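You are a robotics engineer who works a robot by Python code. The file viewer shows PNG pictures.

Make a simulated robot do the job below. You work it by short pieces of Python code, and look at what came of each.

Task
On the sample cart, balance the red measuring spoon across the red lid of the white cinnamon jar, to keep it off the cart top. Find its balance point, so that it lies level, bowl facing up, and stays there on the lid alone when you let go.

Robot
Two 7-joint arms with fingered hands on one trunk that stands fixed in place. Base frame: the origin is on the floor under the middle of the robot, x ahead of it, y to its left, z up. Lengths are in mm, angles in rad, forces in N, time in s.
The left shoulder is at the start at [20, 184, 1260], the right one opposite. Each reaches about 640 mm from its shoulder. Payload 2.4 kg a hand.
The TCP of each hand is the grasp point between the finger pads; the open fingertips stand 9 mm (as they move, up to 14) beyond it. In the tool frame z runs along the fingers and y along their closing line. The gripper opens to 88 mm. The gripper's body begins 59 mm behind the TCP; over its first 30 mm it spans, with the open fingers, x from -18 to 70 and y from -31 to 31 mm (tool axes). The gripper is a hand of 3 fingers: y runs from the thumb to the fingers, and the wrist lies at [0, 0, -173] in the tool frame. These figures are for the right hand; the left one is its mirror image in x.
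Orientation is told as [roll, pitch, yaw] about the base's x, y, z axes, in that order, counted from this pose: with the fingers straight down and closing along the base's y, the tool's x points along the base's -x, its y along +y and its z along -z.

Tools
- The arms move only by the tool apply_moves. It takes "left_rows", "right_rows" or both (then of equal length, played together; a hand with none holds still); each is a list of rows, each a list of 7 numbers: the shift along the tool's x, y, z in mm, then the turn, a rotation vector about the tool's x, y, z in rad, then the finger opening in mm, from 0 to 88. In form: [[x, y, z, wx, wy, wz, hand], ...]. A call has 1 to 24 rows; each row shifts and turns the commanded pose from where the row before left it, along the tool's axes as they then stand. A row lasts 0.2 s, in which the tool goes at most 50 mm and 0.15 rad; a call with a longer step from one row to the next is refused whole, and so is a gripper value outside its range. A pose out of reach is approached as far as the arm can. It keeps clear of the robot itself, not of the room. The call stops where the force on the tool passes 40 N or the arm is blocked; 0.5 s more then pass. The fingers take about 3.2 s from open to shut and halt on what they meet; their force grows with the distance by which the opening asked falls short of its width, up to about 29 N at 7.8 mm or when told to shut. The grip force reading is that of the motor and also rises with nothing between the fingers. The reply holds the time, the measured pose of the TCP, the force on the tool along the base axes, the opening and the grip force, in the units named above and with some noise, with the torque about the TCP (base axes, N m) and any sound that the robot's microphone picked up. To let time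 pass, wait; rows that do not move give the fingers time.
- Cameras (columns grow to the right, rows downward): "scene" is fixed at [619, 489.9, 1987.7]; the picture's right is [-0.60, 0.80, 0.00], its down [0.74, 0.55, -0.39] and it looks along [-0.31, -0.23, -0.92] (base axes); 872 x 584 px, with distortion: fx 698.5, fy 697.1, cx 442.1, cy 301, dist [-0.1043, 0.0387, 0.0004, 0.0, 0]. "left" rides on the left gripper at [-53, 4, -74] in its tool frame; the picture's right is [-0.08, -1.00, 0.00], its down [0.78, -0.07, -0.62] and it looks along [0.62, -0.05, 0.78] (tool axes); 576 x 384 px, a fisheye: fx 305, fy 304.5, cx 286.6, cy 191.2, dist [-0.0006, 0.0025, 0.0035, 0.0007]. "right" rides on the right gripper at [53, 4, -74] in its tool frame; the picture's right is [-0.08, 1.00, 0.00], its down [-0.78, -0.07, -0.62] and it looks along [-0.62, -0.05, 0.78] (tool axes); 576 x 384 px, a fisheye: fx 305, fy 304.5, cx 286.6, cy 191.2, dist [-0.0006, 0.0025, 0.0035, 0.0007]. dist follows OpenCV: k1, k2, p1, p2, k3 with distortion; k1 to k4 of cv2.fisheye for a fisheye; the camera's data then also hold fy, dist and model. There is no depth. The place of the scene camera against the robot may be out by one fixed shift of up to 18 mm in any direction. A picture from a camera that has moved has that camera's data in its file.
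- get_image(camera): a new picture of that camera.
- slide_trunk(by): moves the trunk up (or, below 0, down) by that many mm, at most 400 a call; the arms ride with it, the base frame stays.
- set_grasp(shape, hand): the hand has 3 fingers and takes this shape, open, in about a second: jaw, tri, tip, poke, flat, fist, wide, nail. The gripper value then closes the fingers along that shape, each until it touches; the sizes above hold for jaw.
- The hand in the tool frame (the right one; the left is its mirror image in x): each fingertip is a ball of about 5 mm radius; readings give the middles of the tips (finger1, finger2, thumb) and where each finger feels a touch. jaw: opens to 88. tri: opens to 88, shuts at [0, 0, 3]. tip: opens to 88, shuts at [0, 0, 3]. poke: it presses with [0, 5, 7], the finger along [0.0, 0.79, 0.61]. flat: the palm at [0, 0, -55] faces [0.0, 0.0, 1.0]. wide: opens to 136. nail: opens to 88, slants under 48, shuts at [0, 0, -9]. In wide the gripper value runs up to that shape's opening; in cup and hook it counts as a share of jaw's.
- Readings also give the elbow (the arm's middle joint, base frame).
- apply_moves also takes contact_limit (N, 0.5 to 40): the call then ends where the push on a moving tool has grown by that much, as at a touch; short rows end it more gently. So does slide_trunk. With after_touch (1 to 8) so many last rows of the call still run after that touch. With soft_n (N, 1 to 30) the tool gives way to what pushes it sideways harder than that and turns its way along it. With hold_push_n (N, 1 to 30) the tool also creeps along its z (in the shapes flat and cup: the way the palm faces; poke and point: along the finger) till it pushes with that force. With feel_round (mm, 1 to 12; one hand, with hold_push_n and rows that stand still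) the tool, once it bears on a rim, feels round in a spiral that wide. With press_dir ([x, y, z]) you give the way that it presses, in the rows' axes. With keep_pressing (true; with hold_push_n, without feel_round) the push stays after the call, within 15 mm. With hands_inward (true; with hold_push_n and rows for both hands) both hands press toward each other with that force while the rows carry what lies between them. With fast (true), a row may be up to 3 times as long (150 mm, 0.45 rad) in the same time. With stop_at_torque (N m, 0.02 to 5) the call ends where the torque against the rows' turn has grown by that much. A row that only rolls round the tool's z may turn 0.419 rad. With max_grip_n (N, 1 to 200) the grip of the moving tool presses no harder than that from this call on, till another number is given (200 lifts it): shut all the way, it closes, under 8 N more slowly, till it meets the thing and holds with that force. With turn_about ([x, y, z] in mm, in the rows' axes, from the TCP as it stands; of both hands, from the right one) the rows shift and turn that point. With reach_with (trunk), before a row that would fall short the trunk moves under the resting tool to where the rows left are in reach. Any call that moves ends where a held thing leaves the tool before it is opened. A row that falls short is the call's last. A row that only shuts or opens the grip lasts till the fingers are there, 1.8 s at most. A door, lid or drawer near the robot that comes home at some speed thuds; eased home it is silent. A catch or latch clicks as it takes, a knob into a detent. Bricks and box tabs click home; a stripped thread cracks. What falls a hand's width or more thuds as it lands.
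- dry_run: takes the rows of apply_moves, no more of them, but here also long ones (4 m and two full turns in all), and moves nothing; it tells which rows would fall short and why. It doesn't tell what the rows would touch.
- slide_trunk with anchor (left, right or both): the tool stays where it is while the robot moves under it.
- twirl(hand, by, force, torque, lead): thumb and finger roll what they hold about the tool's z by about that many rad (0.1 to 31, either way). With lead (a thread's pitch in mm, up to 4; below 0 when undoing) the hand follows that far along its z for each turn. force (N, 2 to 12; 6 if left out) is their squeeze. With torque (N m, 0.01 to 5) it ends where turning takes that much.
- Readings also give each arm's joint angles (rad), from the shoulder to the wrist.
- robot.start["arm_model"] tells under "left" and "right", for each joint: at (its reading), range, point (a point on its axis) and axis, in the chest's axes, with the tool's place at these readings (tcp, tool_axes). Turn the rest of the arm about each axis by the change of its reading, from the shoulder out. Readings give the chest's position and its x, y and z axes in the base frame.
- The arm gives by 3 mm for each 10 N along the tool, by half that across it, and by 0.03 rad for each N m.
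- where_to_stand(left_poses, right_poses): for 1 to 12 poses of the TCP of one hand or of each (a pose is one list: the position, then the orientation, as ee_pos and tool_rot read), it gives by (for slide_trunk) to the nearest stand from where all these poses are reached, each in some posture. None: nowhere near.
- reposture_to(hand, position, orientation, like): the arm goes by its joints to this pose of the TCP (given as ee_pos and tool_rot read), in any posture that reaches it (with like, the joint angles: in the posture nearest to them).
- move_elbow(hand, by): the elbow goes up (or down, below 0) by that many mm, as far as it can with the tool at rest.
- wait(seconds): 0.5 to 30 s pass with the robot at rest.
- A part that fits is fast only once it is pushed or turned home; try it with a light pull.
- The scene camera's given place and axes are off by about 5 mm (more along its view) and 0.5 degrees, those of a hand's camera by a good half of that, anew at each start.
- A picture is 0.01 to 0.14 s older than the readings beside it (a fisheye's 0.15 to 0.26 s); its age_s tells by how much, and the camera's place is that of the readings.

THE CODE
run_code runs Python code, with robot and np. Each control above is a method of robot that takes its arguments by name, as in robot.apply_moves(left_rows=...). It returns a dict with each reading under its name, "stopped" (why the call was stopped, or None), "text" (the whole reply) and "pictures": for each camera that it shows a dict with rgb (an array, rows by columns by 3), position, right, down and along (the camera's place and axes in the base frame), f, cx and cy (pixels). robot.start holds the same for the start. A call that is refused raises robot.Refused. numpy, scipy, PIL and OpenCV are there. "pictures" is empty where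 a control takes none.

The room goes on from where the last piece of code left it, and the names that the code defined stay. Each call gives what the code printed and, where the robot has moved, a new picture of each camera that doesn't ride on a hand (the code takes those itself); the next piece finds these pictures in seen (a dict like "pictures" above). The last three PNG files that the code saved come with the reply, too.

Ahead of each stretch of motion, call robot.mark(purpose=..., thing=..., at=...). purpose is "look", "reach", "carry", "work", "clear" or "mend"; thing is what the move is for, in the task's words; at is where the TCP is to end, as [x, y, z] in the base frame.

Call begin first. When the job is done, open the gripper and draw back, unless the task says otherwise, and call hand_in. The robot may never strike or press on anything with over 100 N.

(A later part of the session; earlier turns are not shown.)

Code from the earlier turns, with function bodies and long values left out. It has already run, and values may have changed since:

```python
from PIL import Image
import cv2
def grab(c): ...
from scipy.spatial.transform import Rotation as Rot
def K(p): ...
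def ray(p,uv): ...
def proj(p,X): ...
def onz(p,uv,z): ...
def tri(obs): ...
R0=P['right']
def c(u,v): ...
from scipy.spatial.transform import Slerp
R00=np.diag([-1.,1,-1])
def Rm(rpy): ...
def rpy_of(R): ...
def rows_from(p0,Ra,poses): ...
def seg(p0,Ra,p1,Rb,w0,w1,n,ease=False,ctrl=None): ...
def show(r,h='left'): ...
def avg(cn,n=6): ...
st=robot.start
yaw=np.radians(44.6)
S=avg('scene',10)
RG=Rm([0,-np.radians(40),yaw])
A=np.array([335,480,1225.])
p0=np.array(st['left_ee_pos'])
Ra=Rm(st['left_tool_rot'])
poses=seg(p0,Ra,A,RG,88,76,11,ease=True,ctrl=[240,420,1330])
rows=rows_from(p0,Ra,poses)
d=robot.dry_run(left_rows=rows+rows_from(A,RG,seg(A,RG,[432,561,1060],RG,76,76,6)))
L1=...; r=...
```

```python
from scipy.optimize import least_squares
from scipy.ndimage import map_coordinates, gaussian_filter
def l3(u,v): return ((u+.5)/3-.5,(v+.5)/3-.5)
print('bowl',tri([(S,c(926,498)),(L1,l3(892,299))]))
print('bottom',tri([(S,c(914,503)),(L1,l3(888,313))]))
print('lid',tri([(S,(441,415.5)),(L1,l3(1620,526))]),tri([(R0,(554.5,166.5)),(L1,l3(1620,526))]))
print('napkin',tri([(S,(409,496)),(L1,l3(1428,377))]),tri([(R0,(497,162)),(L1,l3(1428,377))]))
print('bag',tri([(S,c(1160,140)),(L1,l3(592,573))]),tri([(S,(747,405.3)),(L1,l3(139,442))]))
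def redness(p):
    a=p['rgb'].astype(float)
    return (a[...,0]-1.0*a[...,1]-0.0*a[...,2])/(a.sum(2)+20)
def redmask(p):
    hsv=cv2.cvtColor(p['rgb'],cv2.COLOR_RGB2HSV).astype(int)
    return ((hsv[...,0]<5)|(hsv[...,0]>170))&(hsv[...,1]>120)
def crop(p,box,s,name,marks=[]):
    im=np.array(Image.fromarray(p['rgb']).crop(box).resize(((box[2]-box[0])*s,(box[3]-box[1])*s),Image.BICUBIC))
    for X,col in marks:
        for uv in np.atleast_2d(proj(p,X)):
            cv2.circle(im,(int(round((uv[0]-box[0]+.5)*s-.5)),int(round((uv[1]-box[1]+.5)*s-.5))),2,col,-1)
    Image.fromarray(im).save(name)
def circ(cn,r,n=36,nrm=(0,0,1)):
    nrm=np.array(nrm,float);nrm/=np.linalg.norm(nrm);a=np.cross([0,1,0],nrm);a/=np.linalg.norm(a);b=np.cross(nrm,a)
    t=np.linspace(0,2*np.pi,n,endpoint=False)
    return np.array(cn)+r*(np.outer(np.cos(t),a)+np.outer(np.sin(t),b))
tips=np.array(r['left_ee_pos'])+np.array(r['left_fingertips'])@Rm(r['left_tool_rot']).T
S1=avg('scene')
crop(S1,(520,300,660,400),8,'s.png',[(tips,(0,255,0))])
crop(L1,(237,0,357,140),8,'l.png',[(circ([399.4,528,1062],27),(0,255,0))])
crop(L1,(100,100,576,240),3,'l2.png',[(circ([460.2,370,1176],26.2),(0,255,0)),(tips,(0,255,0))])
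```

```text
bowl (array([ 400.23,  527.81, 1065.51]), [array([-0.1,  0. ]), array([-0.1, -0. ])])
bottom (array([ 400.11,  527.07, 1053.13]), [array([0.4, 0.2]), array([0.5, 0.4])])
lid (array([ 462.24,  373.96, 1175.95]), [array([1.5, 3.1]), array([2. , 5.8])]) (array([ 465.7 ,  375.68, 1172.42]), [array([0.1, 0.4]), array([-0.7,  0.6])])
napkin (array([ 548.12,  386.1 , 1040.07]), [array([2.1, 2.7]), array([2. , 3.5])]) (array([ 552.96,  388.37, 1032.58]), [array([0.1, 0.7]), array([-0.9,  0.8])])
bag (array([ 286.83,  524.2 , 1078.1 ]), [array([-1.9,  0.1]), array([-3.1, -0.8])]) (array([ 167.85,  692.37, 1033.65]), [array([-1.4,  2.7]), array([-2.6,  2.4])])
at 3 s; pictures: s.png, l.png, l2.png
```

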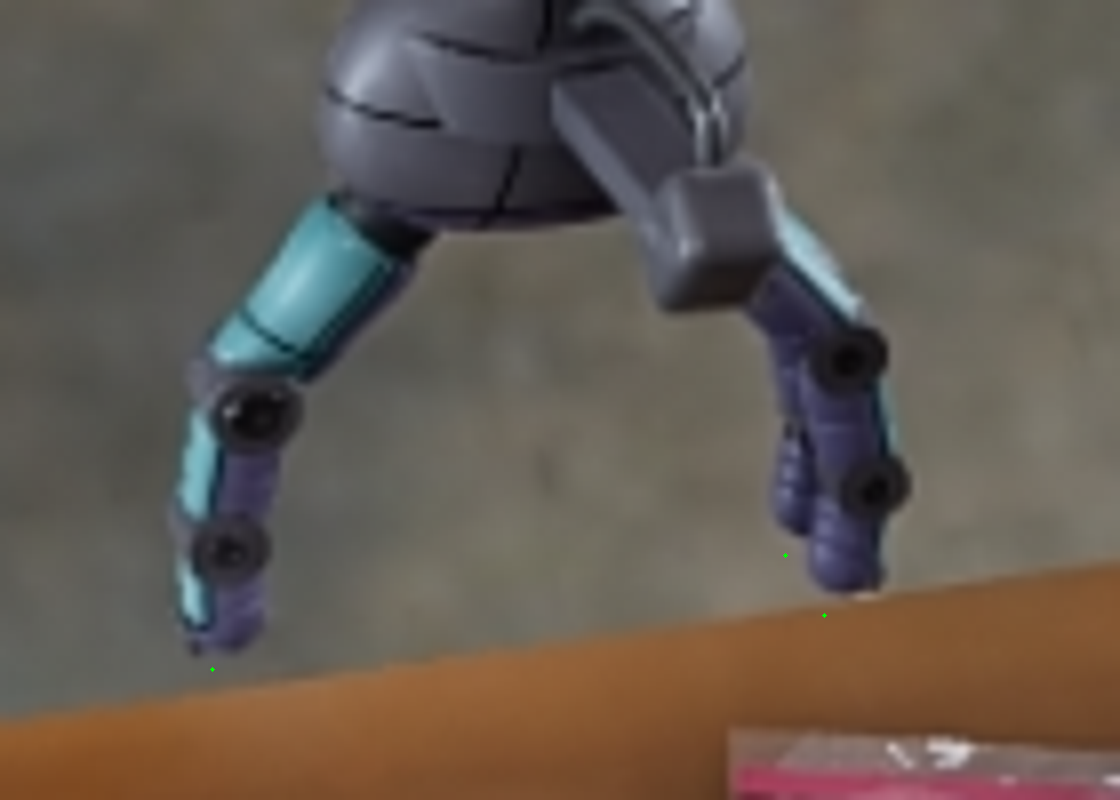

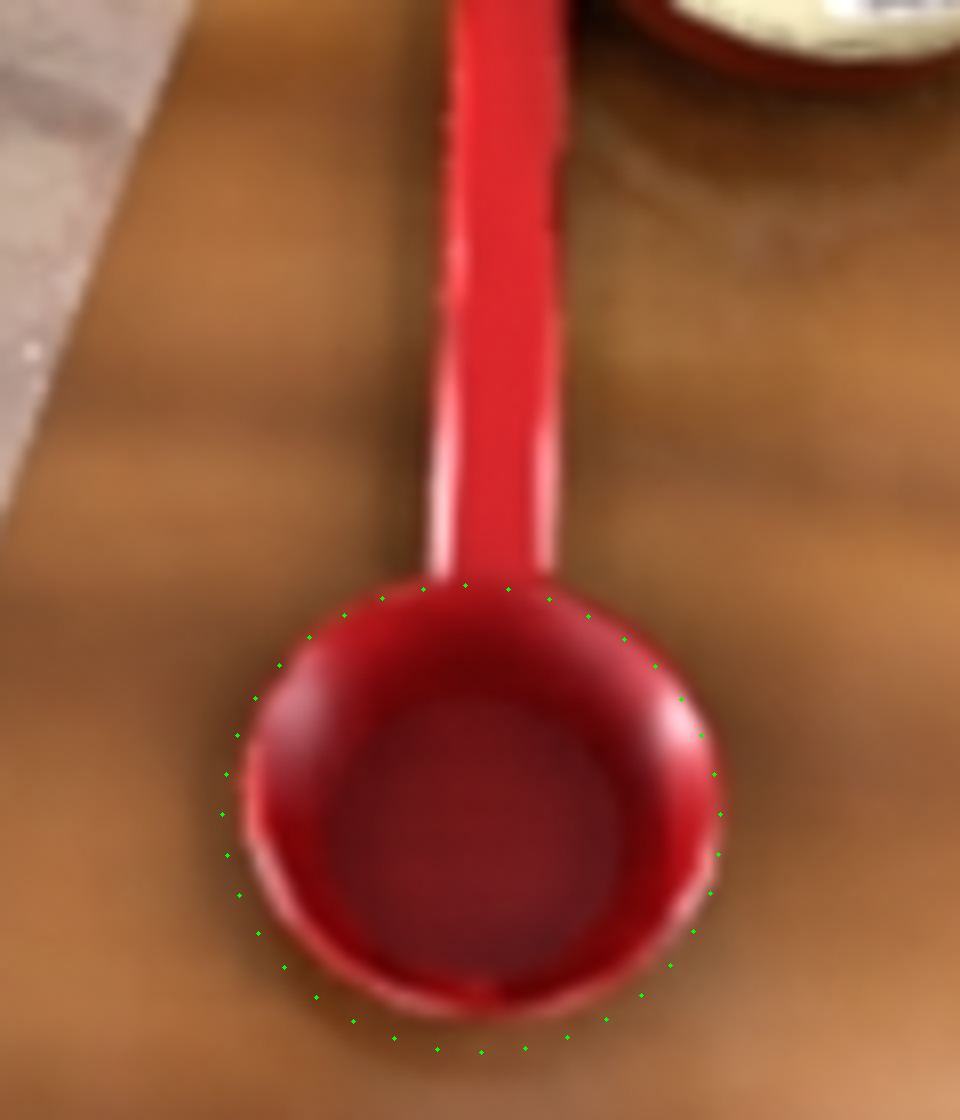

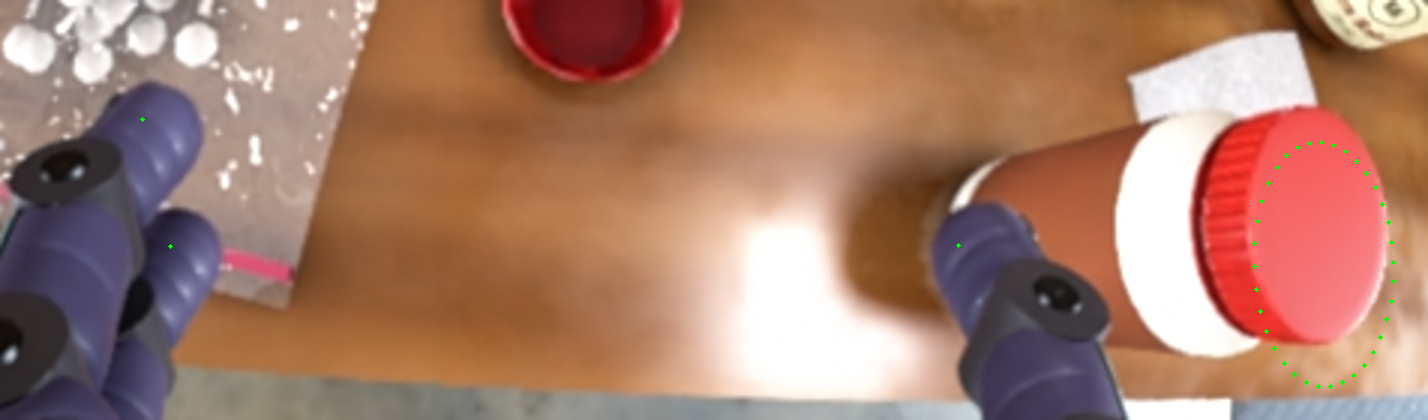

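```python
B=np.array([430,558,1128.])
rows=rows_from(A,RG,seg(A,RG,B,RG,76,66,7,ease=True,ctrl=[405,538,1195]))
d=robot.dry_run(left_rows=rows);print(d['text'])
if 'every row is in reach' in d['text']:
    robot.mark(purpose='reach',thing='red measuring spoon',at=[436,564,1052])
    r=robot.apply_moves(left_rows=rows);show(r)
    L2=avg('left');print({k:v for k,v in L2.items() if k!='rgb'})
    S2=avg('scene');rB=r
    Image.fromarray(L2['rgb']).resize((1728,1152),Image.BICUBIC).save('l.png')
```

```text
every row is in reach
left fingertips at the last pose, as now bent (base frame): [[405.0, 594.0, 1130.0], [396.0, 586.0, 1120.0], [461.0, 528.0, 1125.0]]
t 4.8 stopped None
  left_ee_pos [429.7, 558.6, 1127.3]
  left_tool_rot [0.001, -0.698, 0.778]
  left_wrist_force [0.5, -0.1, -0.9]
  left_torque [-0.01, -0.01, -0.01]
  left_width 65.0
  left_finger_force 0.0
  left_shape jaw
  left_fingertips [[-7.7, 38.3, 3.3], [7.3, 38.0, 2.6], [0.0, -38.7, 2.7]]
  left_joint angles [1.628, 0.337, -1.459, 0.822, 1.751, -0.874, 1.077]
  left_elbow [235.2, 289.6, 1270.9]
  left joints allow a turn about the tool's z of [4.189, -1.92]
  chest position [0.9, -1.4, 1259.9]
{'position': array([ 420.4,  557.5, 1217.9]), 'right': array([ 0.75, -0.66,  0.05]), 'down': array([-0.66, -0.75, -0.03]), 'along': array([ 0.06, -0.02, -1.  ]), 'f': 305.0, 'cx': 286.6, 'cy': 191.2, 'fy': 304.5, 'dist': array([-0.,  0.,  0.,  0.]), 'model': 'fisheye', 'age_s': 0.199}
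at 5 s; pictures: scene, l.png
```

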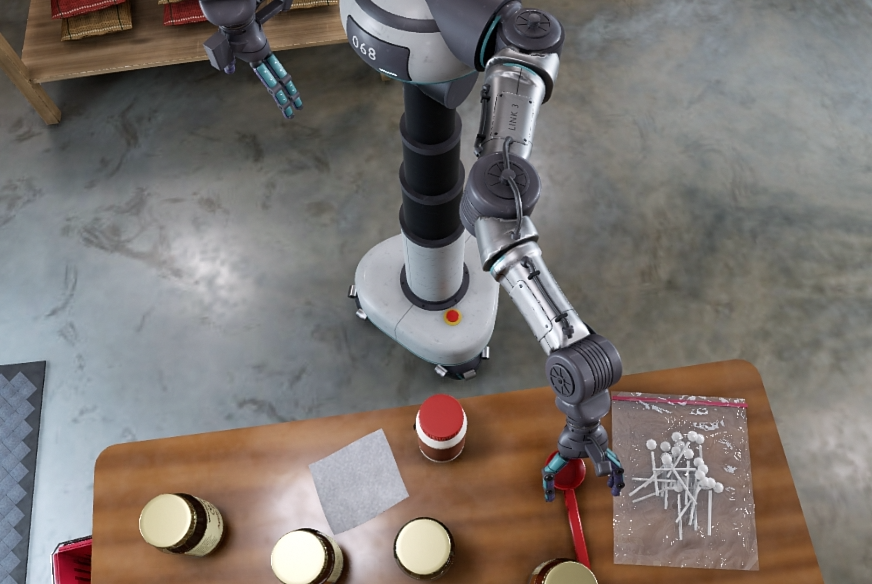

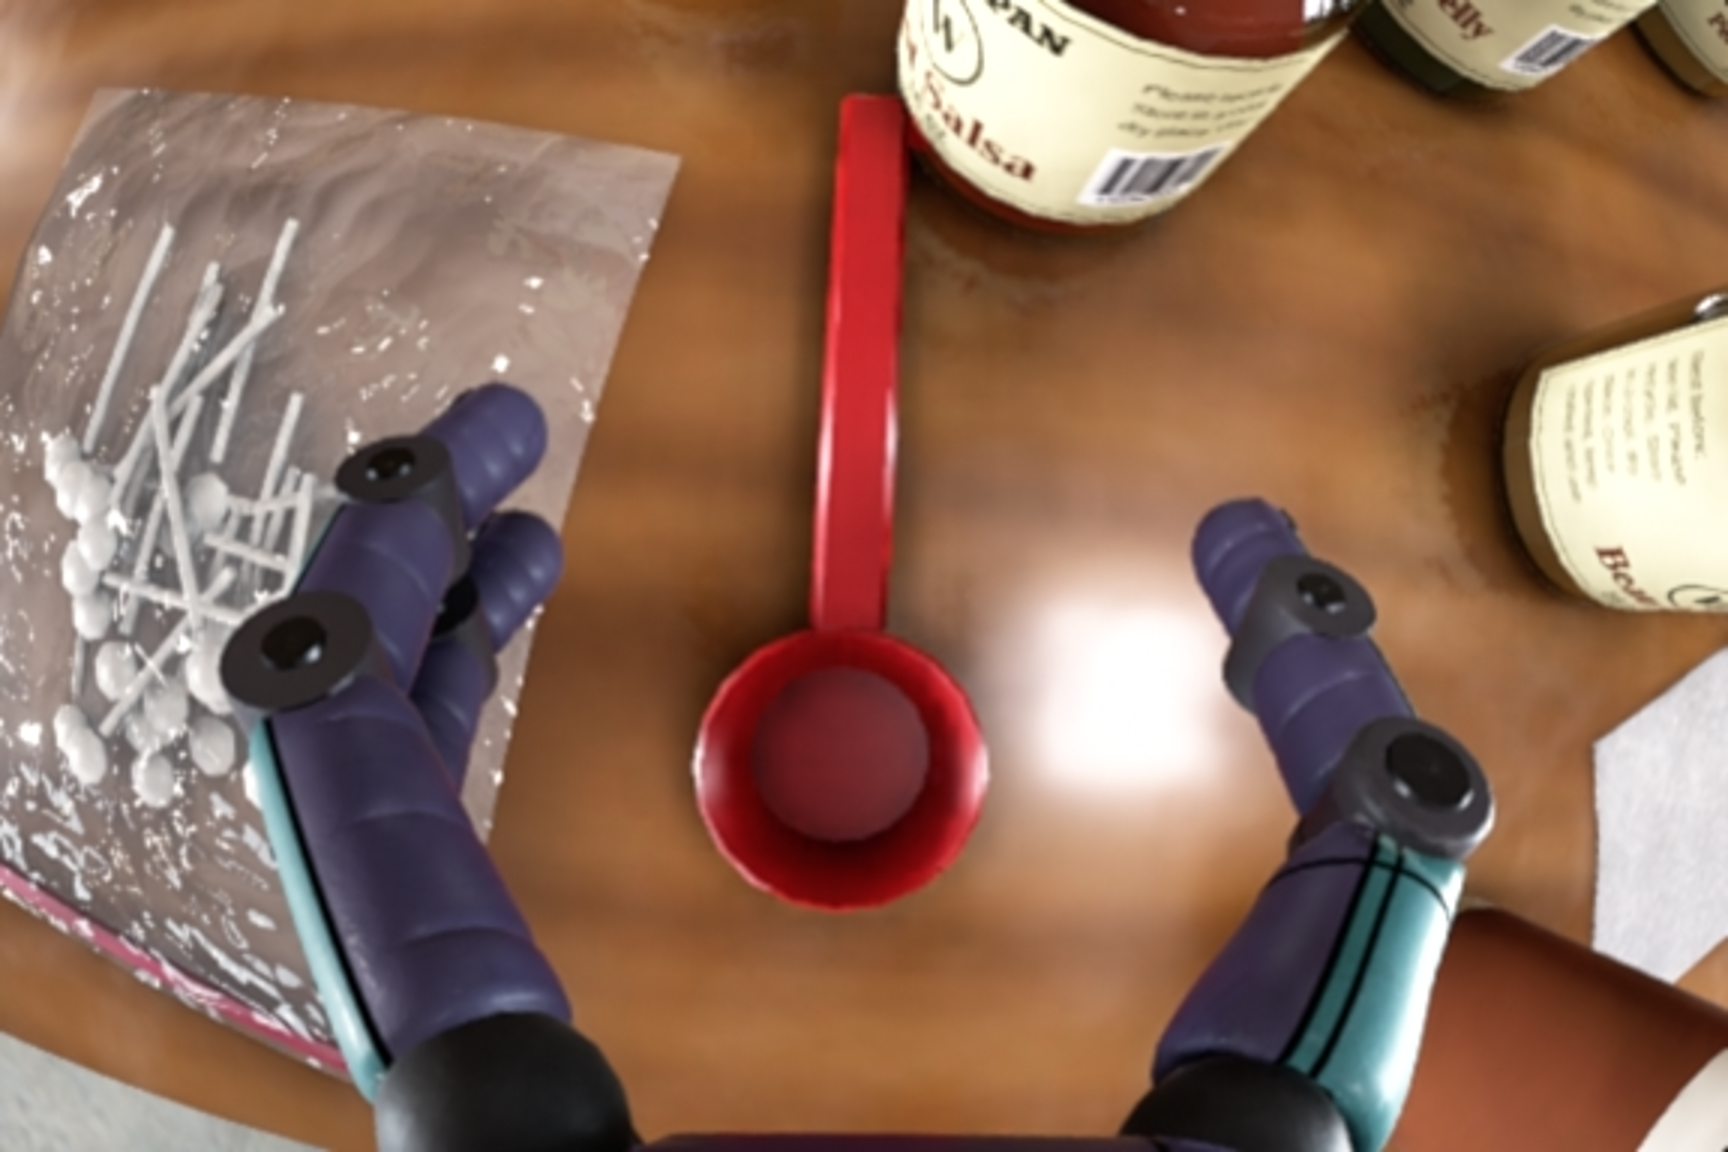

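```python
print('bowl',tri([(L2,l3(841,769)),(L1,l3(892,299))]))
print('bottom',tri([(L2,l3(840,755)),(L1,l3(888,316))]))
print('napkin',tri([(L2,l3(1593,744)),(L1,l3(1428,377))]),tri([(L2,l3(1593,744)),(L1,l3(1428,377)),(R0,(497,162))]))
print('stick1',tri([(L2,l3(291,222)),(L1,l3(530,19))]))
print('stick2',tri([(L2,l3(168,229)),(L1,l3(434,22))]))
print('junction',tri([(L2,l3(811,630)),(L1,l3(873,218))]),tri([(L2,l3(886,632)),(L1,l3(920,218))]))
crop(L2,(220,170,340,310),9,'l.png')
crop(L2,(230,20,350,160),9,'l2.png')
crop(R0,(546,70,576,125),20,'r.png')
```

```text
bowl (array([ 403.69,  530.46, 1052.88]), [array([0.7, 0.1]), array([-0.4, -0. ])])
bottom (array([ 403.72,  530.14, 1036.5 ]), [array([0.5, 0.1]), array([-0.3, -0. ])])
napkin (array([ 547.75,  390.87, 1040.2 ]), [array([ 0.7, -0.3]), array([-0.5,  0.3])]) (array([ 551.41,  387.37, 1034.43]), [array([-0.4, -1.5]), array([-0.1,  1.9]), array([0.4, 0.6])])
stick1 (array([ 385.97,  701.99, 1042.3 ]), [array([0., 0.]), array([ 0., -0.])])
stick2 (array([ 359.7 ,  729.19, 1044.45]), [array([0. , 0.1]), array([-0., -0.])])
junction (array([ 416.49,  553.31, 1055.21]), [array([0.3, 0.1]), array([-0.1, -0. ])]) (array([ 426.47,  544.02, 1057.14]), [array([1.1, 0.1]), array([-0.6, -0. ])])
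at 5 s; pictures: l.png, l2.png, r.png
```

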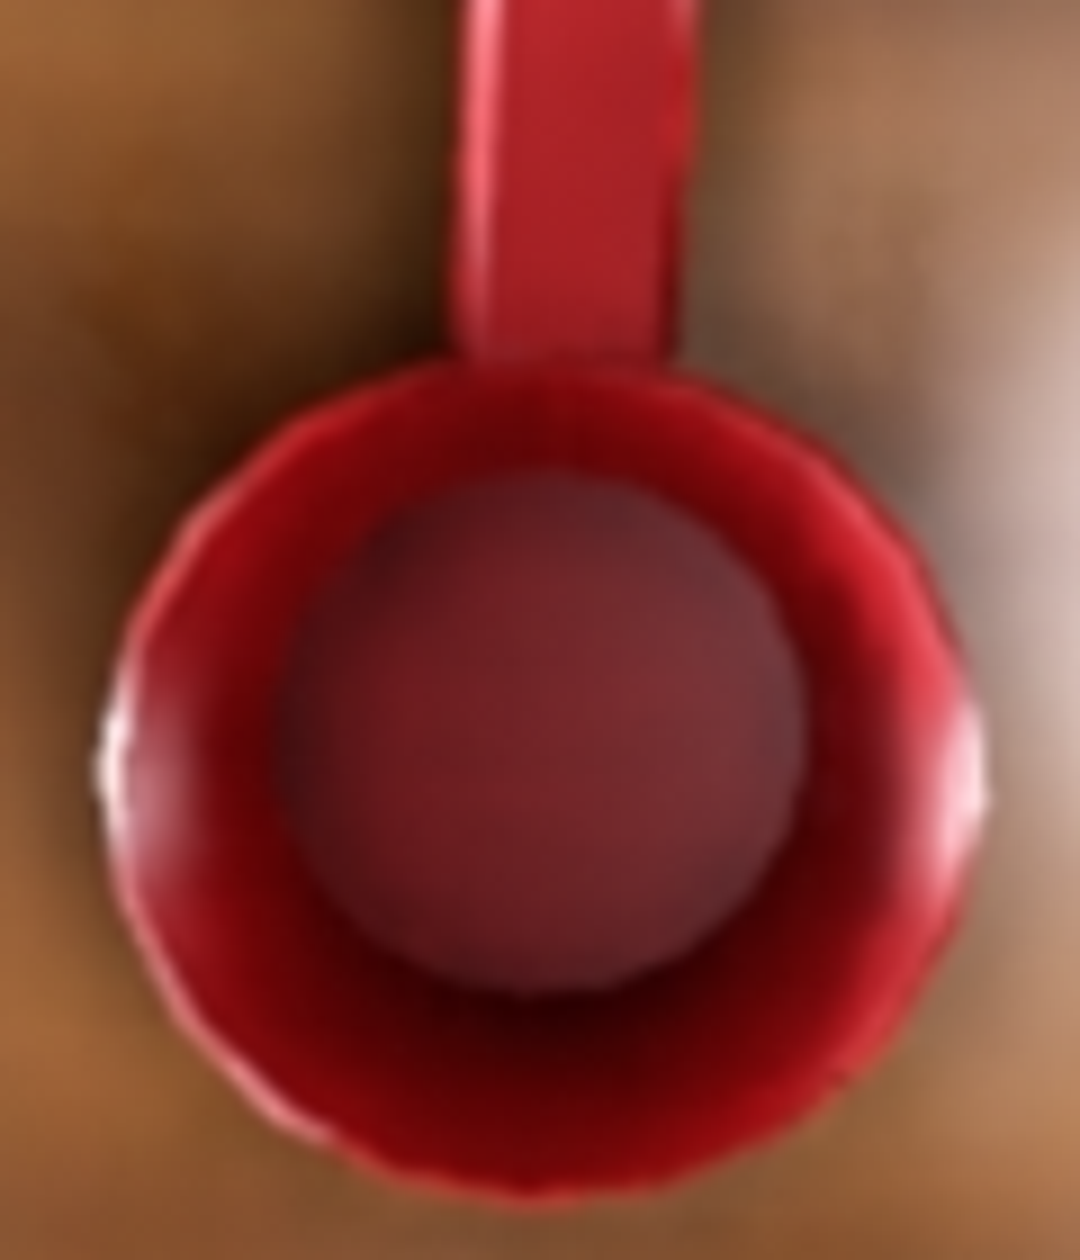

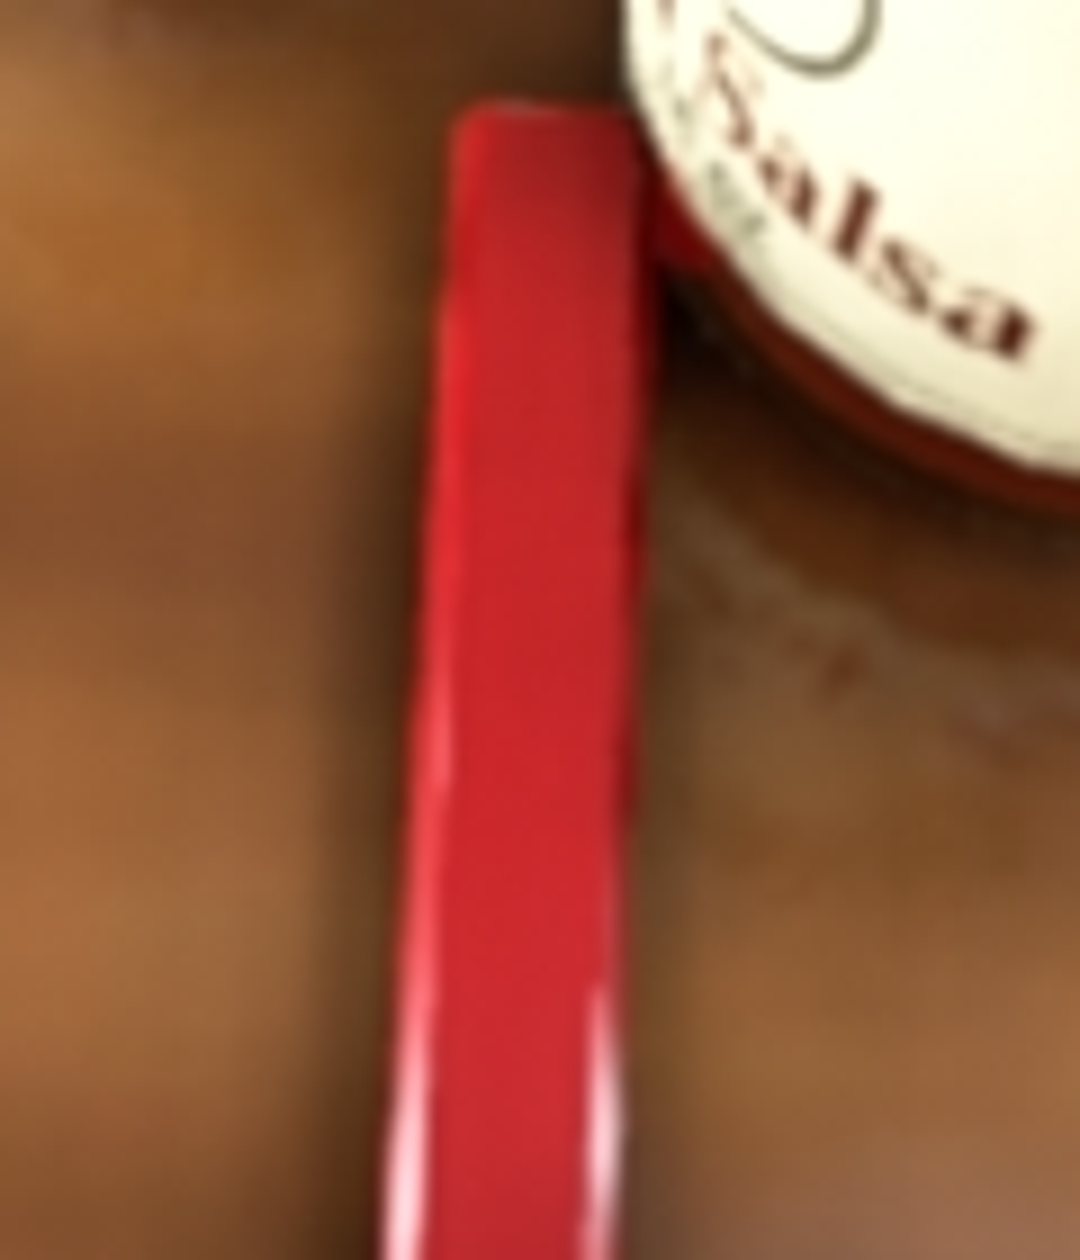

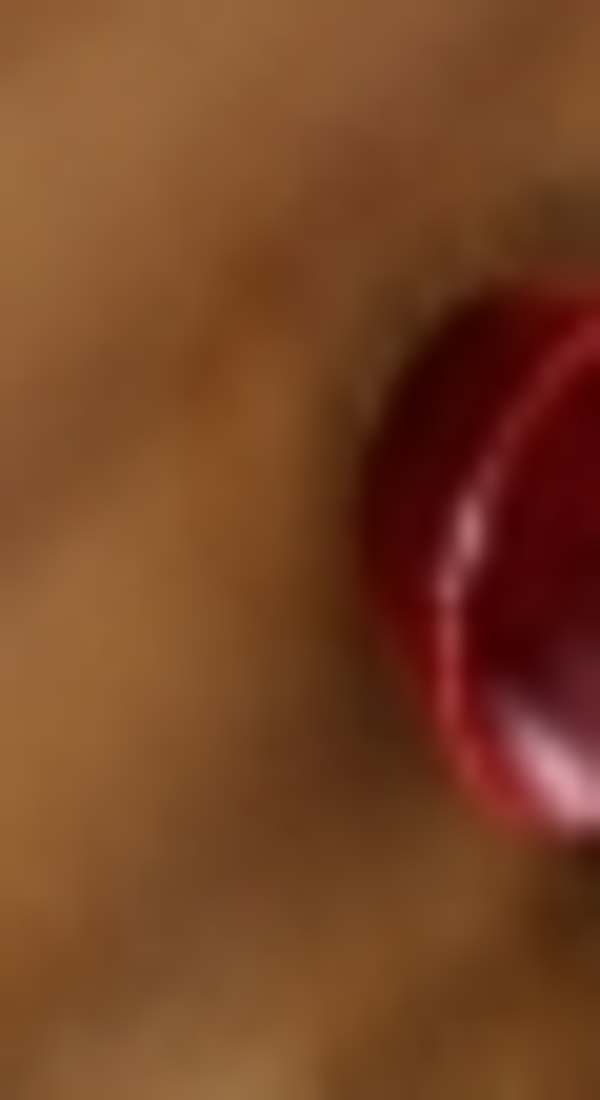

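```python
def gb(p):
    a=p['rgb'].astype(float);return a[...,1]-a[...,2]
def edge(F,uv,n,L=4):
    n=np.array(n,float);n/=np.linalg.norm(n)
    for it in range(2):
        t=np.linspace(-L,L,81);q=np.array(uv)+np.outer(t,n)
        if q[:,0].min()<0 or q[:,1].min()<0 or q[:,0].max()>F.shape[1]-1 or q[:,1].max()>F.shape[0]-1: return None
        v=map_coordinates(F,[q[:,1],q[:,0]],order=1)
        a=v[:12].mean();b=v[-12:].mean()
        if b-a<8: return None
        m=(a+b)/2;ii=np.where((v[:-1]<m)&(v[1:]>=m))[0]
        if not len(ii): return None
        i=ii[np.argmin(abs(ii-40))];uv=np.array(uv)+n*(t[i]+(m-v[i])/(v[i+1]-v[i])*(t[1]-t[0]))
    return uv
def ring(F,cn,a,b,skip=None,L=4):
    out=[]
    for th in np.radians(np.arange(0,360,7.5)):
        n=np.array([np.cos(th),np.sin(th)])
        if skip is not None and n@skip>0.9: continue
        e=edge(F,np.array(cn)+n*[a,b],n,L)
        if e is not None: out.append(e)
    return np.array(out)
cams={'S':S,'L1':L1,'L2':L2,'R0':R0}
rim={'S':ring(gb(S),c(926,498),20.5,20.5,np.array([.2,.98])),'L1':ring(gb(L1),l3(892,299),30,27.6,np.array([0,-1])),'L2':ring(gb(L2),l3(841,769),49,47.5,np.array([0,-1]))}
def hl(F,a,b,n,k=20):
    o=[edge(F,np.array(a)+(np.array(b)-a)*t,n,3.5) for t in np.linspace(0,1,k)]
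    return np.array([x for x in o if x is not None])
# left (+lateral) and right sides
hL={'S':hl(gb(S),c(973,620),c(1046,970),[1,-.2]),'L1':hl(gb(L1),l3(873,205),l3(880,5),[-1,0]),'L2':hl(gb(L2),l3(811,612),l3(839,115),[-1,0])}
hR={'S':hl(gb(S),c(924,630),c(978,915),[-1,.2]),'L1':hl(gb(L1),l3(920,205),l3(923,30),[1,0]),'L2':hl(gb(L2),l3(887,612),l3(905,195),[1,0])}
def ov(p,box,s,name,pts):
    im=np.array(Image.fromarray(p['rgb']).crop(box).resize(((box[2]-box[0])*s,(box[3]-box[1])*s),Image.BICUBIC))
    for uv in pts: cv2.circle(im,(int(round((uv[0]-box[0]+.5)*s-.5)),int(round((uv[1]-box[1]+.5)*s-.5))),2,(0,255,0),-1)
    Image.fromarray(im).save(name)
for k,box,s in [('S',(520,435,620,584),7),('L1',(237,0,357,140),7),('L2',(210,20,350,310),4)]:
    ov(cams[k],box,s,k+'.png',np.vstack([rim[k],hL[k],hR[k]]))
```

```text
at 5 s; pictures: S.png, L1.png, L2.png
```

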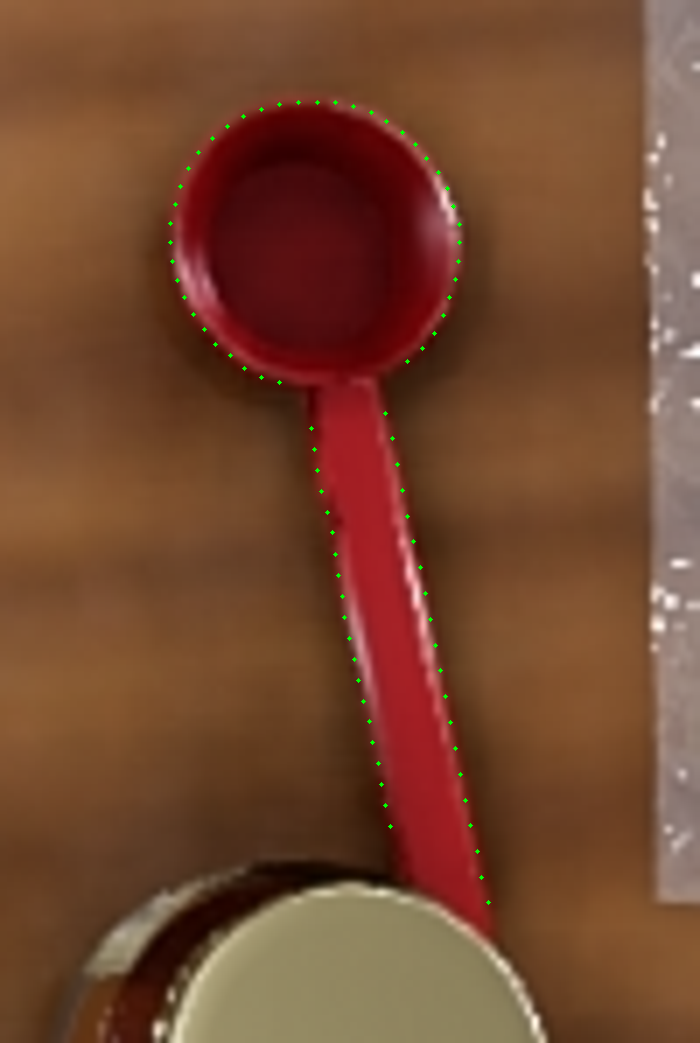

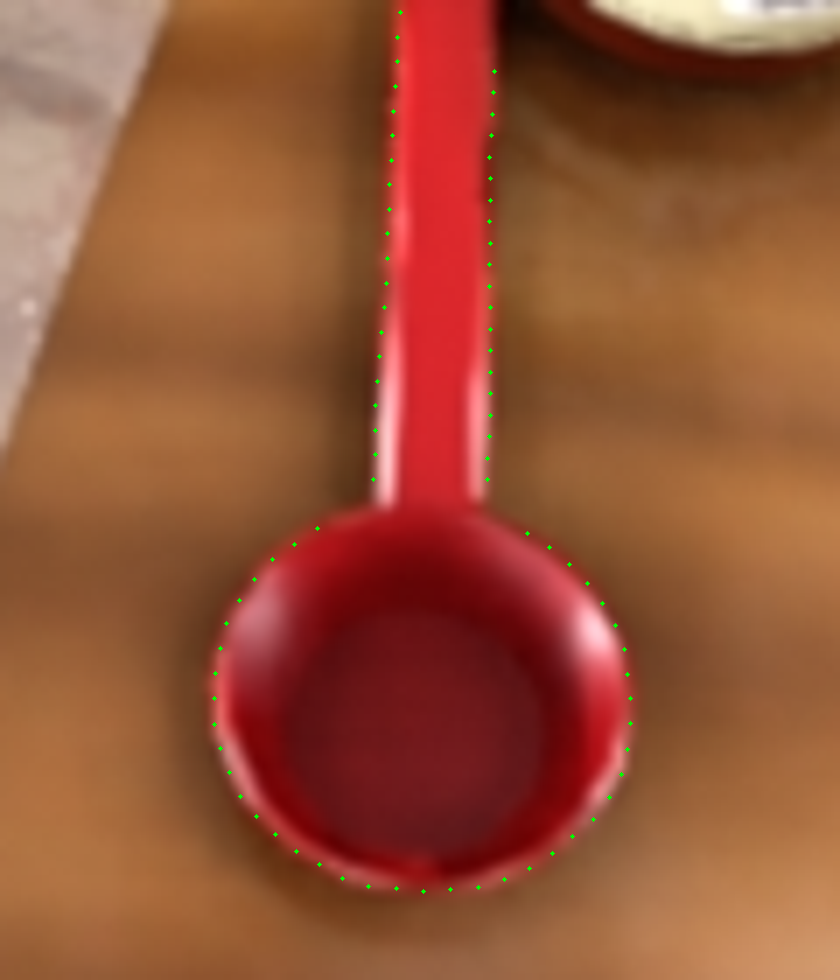

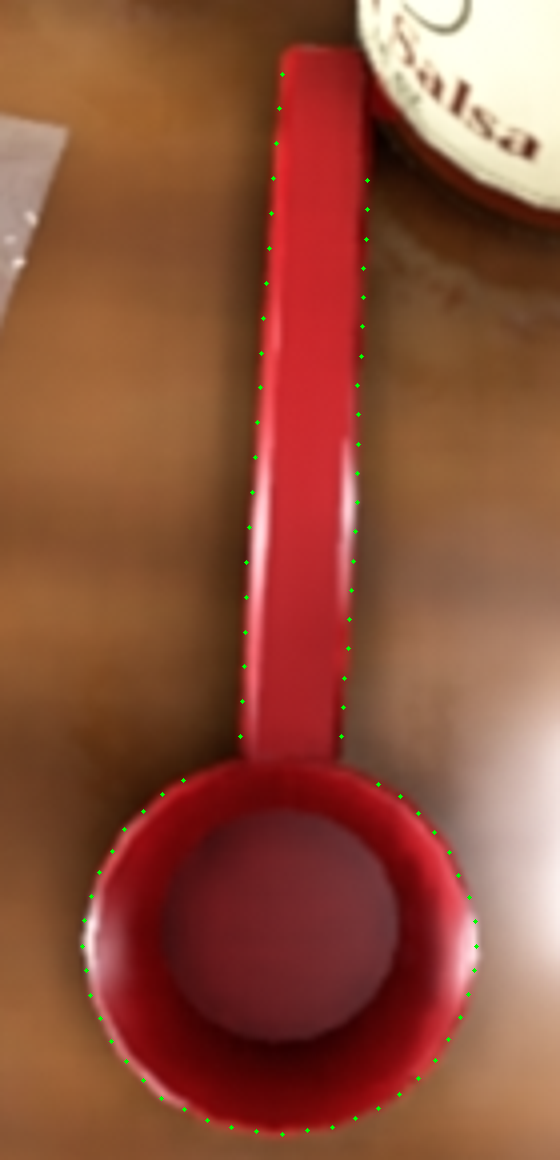

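```python
pts=[{'S':(409,496),'L1':l3(1428,377),'L2':l3(1593,744),'R0':(496.8,162)},
{'S':(381.8,428.3),'R0':(465.3,138.8)},
{'S':(335,535),'L1':l3(1596,331)},
{'S':c(1156,104),'L1':l3(586,608)},
{'S':c(1169,967),'L2':l3(682,157)},
{'S':(758.7,570),'L2':l3(97,88)},
{'S':(680.3,539.3),'L1':l3(530,17),'L2':l3(291,220)},
{'S':(709.3,534.7),'L1':l3(434,20),'L2':l3(168,227)}]
lidp={'S':np.array([c(196,228),c(417,228),c(307,119),c(307,338)]),
'L1':np.array([l3(1607,407),l3(1688,535),l3(1619,644),l3(1546,535),l3(1665,455),l3(1670,608)]),
'R0':np.array([(426+(u+.5)/6-.5,60+(v+.5)/6-.5) for u,v in [(853,595),(815,548),(735,738),(693,690),(745,585),(810,693)]])}
def adj(p,x):
    q=dict(p);M=np.stack([p['right'],p['down'],p['along']],1)
    M2=M@Rot.from_rotvec(x[3:6]).as_matrix()
    q['position']=p['position']+M@x[:3];q['right'],q['down'],q['along']=M2.T
    return q
def tips_of(r): return np.array(r['left_ee_pos'])+np.array(r['left_fingertips'])@Rm(r['left_tool_rot']).T
tipsA=tips;tipsB=tips_of(rB)
def s8(u,v): return (520+(u+.5)/8-.5,300+(v+.5)/8-.5)
def mk(x):
    C={'S':adj(S,x[0:6]),'L1':adj(L1,x[6:12]+x[18:24]),'L2':adj(L2,x[6:12]+x[24:30]),'R0':adj(R0,x[12:18])};return C
def onplane(p,uv,c0,n):
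    d=ray(p,uv);t=((c0-p['position'])@n)/(d@n);return p['position']+d*t[:,None]
def res(x):
    C=mk(x);o=[x[0:3]/10,x[3:6]/.008,x[6:9]/2,x[9:12]/.005,x[12:15]/2,x[15:18]/.005,x[18:21]/.3,x[21:24]/.001,x[24:27]/.3,x[27:30]/.001]
    zt=x[30];bc=x[31:34];br=x[34];n=np.array([x[35],x[36],1]);n/=np.linalg.norm(n);lc=x[37:40];lr=x[40]
    for k,e in rim.items():
        X=onplane(C[k],e,bc,n);sc=np.linalg.norm(bc-C[k]['position'])/C[k]['f']
        o.append((np.linalg.norm(X-bc,axis=1)-br-x[41+['S','L1','L2'].index(k)]*sc)/sc/.7)
    o.append(x[41:44]/.3)
    for k,e in lidp.items():
        X=onz(C[k],e,lc[2]);sc=np.linalg.norm(lc-C[k]['position'])/C[k]['f']
        o.append((np.linalg.norm(X-lc,axis=1)-lr)/sc/.8)
    for i,pt in enumerate(pts):
        X=x[44+3*i:47+3*i]
        for k,uv in pt.items(): o.append((proj(C[k],X)-uv)/.6)
        if i<6:o.append([(X[2]-zt-.5)/1.5])
    o.append(((proj(C['S'],tipsA)-[s8(843,562),s8(803,503),s8(230,620)])/1.0).ravel())
    o.append(((proj(C['L2'],tipsB)-[l3(498,431),l3(519,553),l3(1238,548)])/2.5).ravel())
    return np.concatenate(o)
x0=np.r_[np.zeros(30),1035,404,530,1053,27,0,0,465,375,1172,26,0,0,0,np.concatenate([tri([(cams[k],uv) for k,uv in pt.items()])[0] for pt in pts])]
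sol=least_squares(res,x0,loss='soft_l1',x_scale='jac');x=sol.x;C=mk(x);XF=x.copy()
sd=np.sqrt(np.diag(np.linalg.inv(sol.jac.T@sol.jac)))
np.set_printoptions(precision=3,suppress=True)
print('cost',sol.cost,len(sol.fun));print(x[:30].reshape(-1,6));print('table,bowl,lid',x[30:44],'\nsd',sd[30:44]);print(x[44:].reshape(-1,3));print(sol.fun[-60:])
bc=x[31:34]
u=np.array([np.cos(yaw),np.sin(yaw),0]);v=np.array([-u[1],u[0],0])
for z in (1040,1046,1052,1058):
    print('z',z)
    for k in hL:
        a=onz(C[k],hL[k],z)-bc;b=onz(C[k],hR[k],z)-bc
        fa=np.polyfit(a@u,a@v,1);fb=np.polyfit(b@u,b@v,1);s_=np.array([35,70,110])
        print('  ',k,'centre',np.polyval((fa+fb)/2,s_),'width',np.polyval(fa-fb,s_))
    e=onz(C['L2'],l3(870,95),z)-bc;print('   end',e@u,e@v)
```

```text
cost 24.686384493198545 231
[[ 3.598  5.793 15.942 -0.006 -0.004 -0.007]
 [ 0.319 -0.978  0.551 -0.005 -0.004  0.   ]
 [ 1.245 -0.421  0.834 -0.001  0.002 -0.001]
 [-0.161  0.128 -0.18  -0.    -0.     0.001]
 [ 0.171 -0.155  0.2    0.     0.    -0.001]]
table,bowl,lid [1034.783  403.077  530.822 1053.143   26.767   -0.014    0.007  464.94
  376.435 1173.049   26.011    0.155   -0.042   -0.031] 
sd [2.11  0.658 0.649 1.775 0.205 0.022 0.024 1.096 1.043 1.641 0.295 0.176
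 0.21  0.266]
[[ 550.234  388.026 1034.529]
 [ 501.394  302.27  1033.541]
 [ 648.022  343.105 1036.196]
 [ 271.074  523.352 1035.681]
 [ 461.601  648.597 1035.672]
 [ 358.118  807.029 1035.559]
 [ 386.076  702.864 1041.385]
 [ 359.715  730.124 1043.761]]
[ 0.262  0.895  0.576 -0.056  1.051  1.667 -0.216 -0.579  0.523  0.347
 -0.503 -0.132 -0.37   0.534  0.414 -1.161  0.183  0.81  -0.061  0.991
  0.608 -0.806  1.225 -0.623  0.404  0.265 -0.107  0.266 -0.078  0.134
  0.259 -0.105  0.355 -0.11   0.218  0.183  0.741  0.044  0.644 -0.332
 -0.011  0.38   0.269  0.278  0.434 -0.295 -0.146  0.437  0.195  0.225
  0.189  0.036 -1.456 -0.661  0.271 -0.314  0.108 -0.221 -1.381 -0.106]
z 1040
   S centre [2.383 2.848 3.38 ] width [14.941 14.958 14.977]
   L1 centre [-0.06   0.865  1.923] width [15.847 15.069 14.18 ]
   L2 centre [0.077 0.655 1.316] width [15.145 14.99  14.813]
   end 140.49635994182833 3.130627668946241
z 1046
   S centre [1.218 1.684 2.216] width [14.844 14.861 14.881]
   L1 centre [0.366 1.291 2.349] width [15.439 14.661 13.772]
   L2 centre [0.292 0.87  1.531] width [14.631 14.477 14.3  ]
   end 136.83126585770043 3.240744748635212
z 1052
   S centre [0.054 0.519 1.052] width [14.748 14.765 14.784]
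   L1 centre [0.792 1.718 2.775] width [15.032 14.254 13.365]
   L2 centre [0.507 1.085 1.746] width [14.118 13.964 13.787]
   end 133.16617177357267 3.350861828324235
z 1058
   S centre [-1.11  -0.645 -0.113] width [14.651 14.668 14.687]
   L1 centre [1.219 2.144 3.201] width [14.624 13.846 12.957]
   L2 centre [0.722 1.3   1.961] width [13.605 13.45  13.274]
   end 129.5010776894448 3.4609789080133293
at 5 s; pictures: none, as the robot has not moved
```

```python
def lum(p): return -p['rgb'][...,1].astype(float)
lab2=np.array([edge(lum(L2),l3(*a),n,3) for a,n in [((900,92),(-1,.4)),((910,115),(-1,.5)),((930,145),(-1,.8)),((965,177),(-.6,1)),((1010,203),(-.4,1)),((1060,220),(-.2,1)),((1110,224),(0,1)),((1150,216),(.3,1))]])
lab1=np.array([edge(lum(L1),l3(*a),n,2.5) for a,n in [((975,12),(-.4,1)),((1000,19),(-.2,1)),((1030,22),(0,1)),((1060,19),(.2,1)),((1080,13),(.5,1))]])
sil=[edge(lum(L2),l3(*a),n,3) for a,n in [((903,20),(-1,0)),((899,50),(-1,0)),((1260,130),(1,.9)),((1320,66),(1,.9))]]
def rj(y):
    o=[np.linalg.norm(onz(C['L2'],lab2,y[2])-y[:3],axis=1)-y[3],np.linalg.norm(onz(C['L1'],lab1,y[2])-y[:3],axis=1)-y[3]]
    for s_ in sil:
        d=ray(C['L2'],s_)[:2];d/=np.linalg.norm(d);w=y[:2]-C['L2']['position'][:2];o.append([abs(d[0]*w[1]-d[1]*w[0])-y[3]])
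    return np.concatenate(o)
sj=least_squares(rj,[530,605,1048,38]);print(sj.x,sj.fun);J=sj.x
print('jar in spoon frame',(J[:3]-bc)@u,(J[:3]-bc)@v)
def z9(a,b): return (230+(a+.5)/9-.5,20+(b+.5)/9-.5)
for z in (1040,1046,1052):
    e=onz(C['L2'],z9(668,105),z);print(z,(e-bc)@u,(e-bc)@v,'gap',np.linalg.norm(e[:2]-J[:2])-J[3])
crop(C['L2'],(265,10,345,85),14,'l.png',[(circ(J[:3],J[3],72),(0,255,0))])
im=Image.open('l.png');a=np.array(im).astype(float);Image.fromarray((255*(a/255)**.6).astype(np.uint8)).save('l.png')
crop(C['S'],(520,534,620,584),12,'s.png',[(circ(J[:3],J[3],72),(0,255,0))])
```

```text
[ 533.265  605.919 1051.597   36.252] [ 0.137 -0.07  -0.217 -0.102 -0.15  -0.1   -0.078 -0.314  0.457  0.384
  0.47  -0.502 -0.696 -0.134  0.036  0.409  0.47 ]
jar in spoon frame 145.4267479192365 -37.941425721484926
1040 141.6089373949308 -6.041244540425331 gap -4.124327490570465
1046 137.9061725223188 -5.6205768046541476 gap -3.067875664778761
1052 134.20340764970675 -5.199909068882922 gap -1.6404467447055637
at 5 s; pictures: l.png, s.png
```

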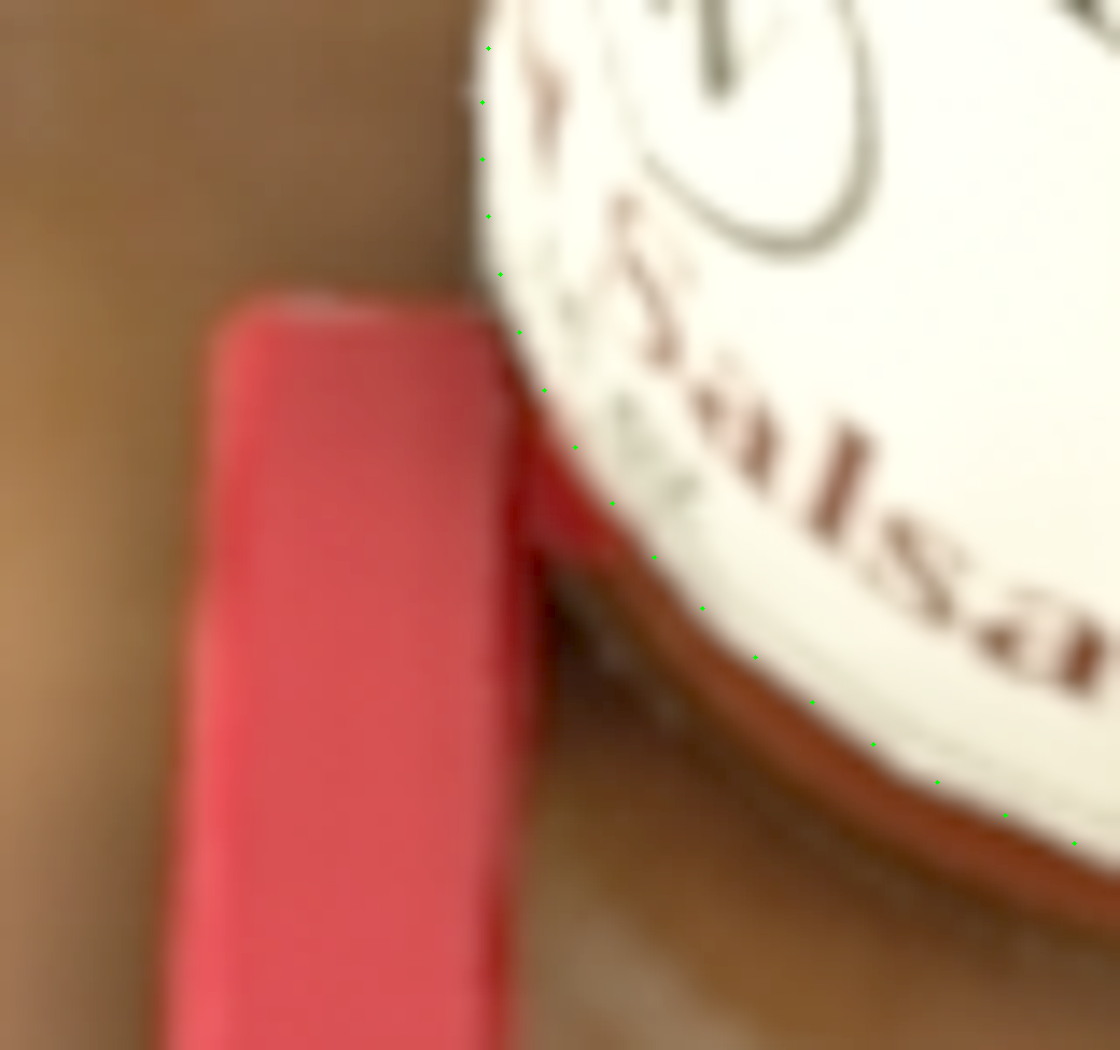

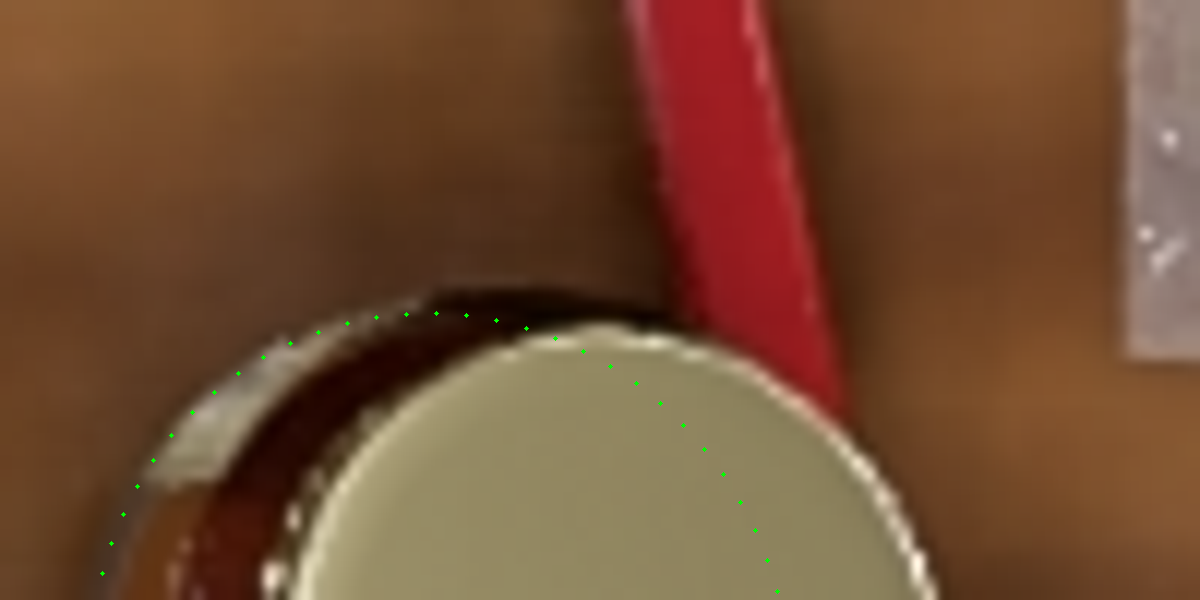

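```python
def botring(p,cn,a,b,L=3):
    A_=p['rgb'].astype(float);F=-(A_[...,1]+A_[...,2])/(A_.sum(2)+5)*200
    return ring(F,cn,a,b,None,L)
bo={'L2':botring(L2,l3(840,754),29.6,29.3),'L1':botring(L1,l3(888,316),18.6,18,2.5)}
print({k:len(e) for k,e in bo.items()})
def rb(y): return np.concatenate([np.linalg.norm(onz(C[k],e,y[2])-y[:3],axis=1)-y[3] for k,e in bo.items()])
sb=least_squares(rb,[403,530,1037,17],loss='soft_l1',f_scale=.3);print(sb.x,np.std(sb.fun),'offset',(sb.x[:3]-bc)@u,(sb.x[:3]-bc)@v)
G=bc+0.5*u+0.3*v;G[2]=1049.3
for t in (22,24,26,28,30):
    R_=Rm([0,-np.radians(t),yaw])
    print(t,robot.dry_run(left_rows=rows_from(B,RG,seg(B,RG,G,R_,66,66,5)))['text'])
a=onz(C['L2'],hL['L2'],1050)-bc;b=onz(C['L2'],hR['L2'],1050)-bc
print(np.c_[a@u,a@v,b@u,b@v])
a=onz(C['S'],hL['S'],1050)-bc;b=onz(C['S'],hR['S'],1050)-bc
print(np.c_[a@u,a@v],np.c_[b@u,b@v])
```

```text
{'L2': 48, 'L1': 38}
[ 403.412  530.523 1035.367   17.933] 0.2559367269621207 offset 0.02865108086510974 -0.4479318120106316
22 every row is in reach
left fingertips at the last pose, as now bent (base frame): [[382.0, 565.0, 1049.0], [371.0, 554.0, 1043.0], [430.0, 505.0, 1046.0]]
24 every row is in reach
left fingertips at the last pose, as now bent (base frame): [[382.0, 565.0, 1049.0], [371.0, 554.0, 1043.0], [430.0, 505.0, 1046.0]]
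26 every row is in reach
left fingertips at the last pose, as now bent (base frame): [[382.0, 565.0, 1049.0], [371.0, 555.0, 1042.0], [431.0, 505.0, 1046.0]]
28 every row is in reach
left fingertips at the last pose, as now bent (base frame): [[382.0, 565.0, 1050.0], [371.0, 555.0, 1042.0], [431.0, 505.0, 1046.0]]
30 every row is in reach
left fingertips at the last pose, as now bent (base frame): [[382.0, 565.0, 1050.0], [372.0, 555.0, 1042.0], [431.0, 505.0, 1046.0]]
[[ 28.791   7.271  29.728  -6.55 ]
 [ 33.581   7.372  33.762  -6.506]
 [ 38.375   7.45   37.797  -6.437]
 [ 43.169   7.695  41.854  -6.598]
 [ 47.984   7.882  45.904  -6.494]
 [ 52.822   8.126  49.975  -6.478]
 [ 57.707   8.192  54.079  -6.608]
 [ 62.646   8.112  58.197  -6.599]
 [ 67.638   8.018  62.349  -6.624]
 [ 72.677   8.117  66.508  -6.299]
 [ 77.798   8.078  70.72   -6.128]
 [ 82.981   8.296  74.978  -5.953]
 [ 88.263   8.409  79.271  -5.589]
 [ 93.658   8.387  83.67   -5.765]
 [ 99.159   8.489  88.119  -5.771]
 [104.787   8.602  92.618  -5.542]
 [110.561   8.673  97.201  -5.385]
 [116.489   8.772 101.892  -5.447]
 [122.604   8.717 106.667  -5.406]
 [128.897   8.83  111.521  -5.144]]
[[ 32.362   7.579]
 [ 37.115   7.816]
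 [ 41.861   7.876]
 [ 46.59    7.99 ]
 [ 51.31    7.99 ]
 [ 56.007   8.164]
 [ 60.685   8.44 ]
 [ 65.363   8.439]
 [ 70.026   8.426]
 [ 74.674   8.455]
 [ 79.308   8.476]
 [ 83.93    8.47 ]
 [ 88.533   8.596]
 [ 93.128   8.566]
 [ 97.709   8.583]
 [102.28    8.51 ]
 [106.829   8.625]
 [111.36    8.882]
 [115.889   8.876]
 [120.392   9.196]] [[ 33.129  -6.606]
 [ 37.001  -6.838]
 [ 40.86   -7.014]
 [ 44.699  -6.973]
 [ 48.511  -6.594]
 [ 52.318  -6.294]
 [ 56.145  -6.577]
 [ 59.951  -6.644]
 [ 63.749  -6.751]
 [ 67.545  -6.992]
 [ 71.316  -6.919]
 [ 75.074  -6.744]
 [ 78.828  -6.704]
 [ 82.561  -6.374]
 [ 86.285  -6.047]
 [ 90.021  -6.185]
 [ 93.73   -5.923]
 [ 97.445  -5.972]
 [101.151  -6.036]
 [104.836  -5.821]]
at 5 s; pictures: scene
```

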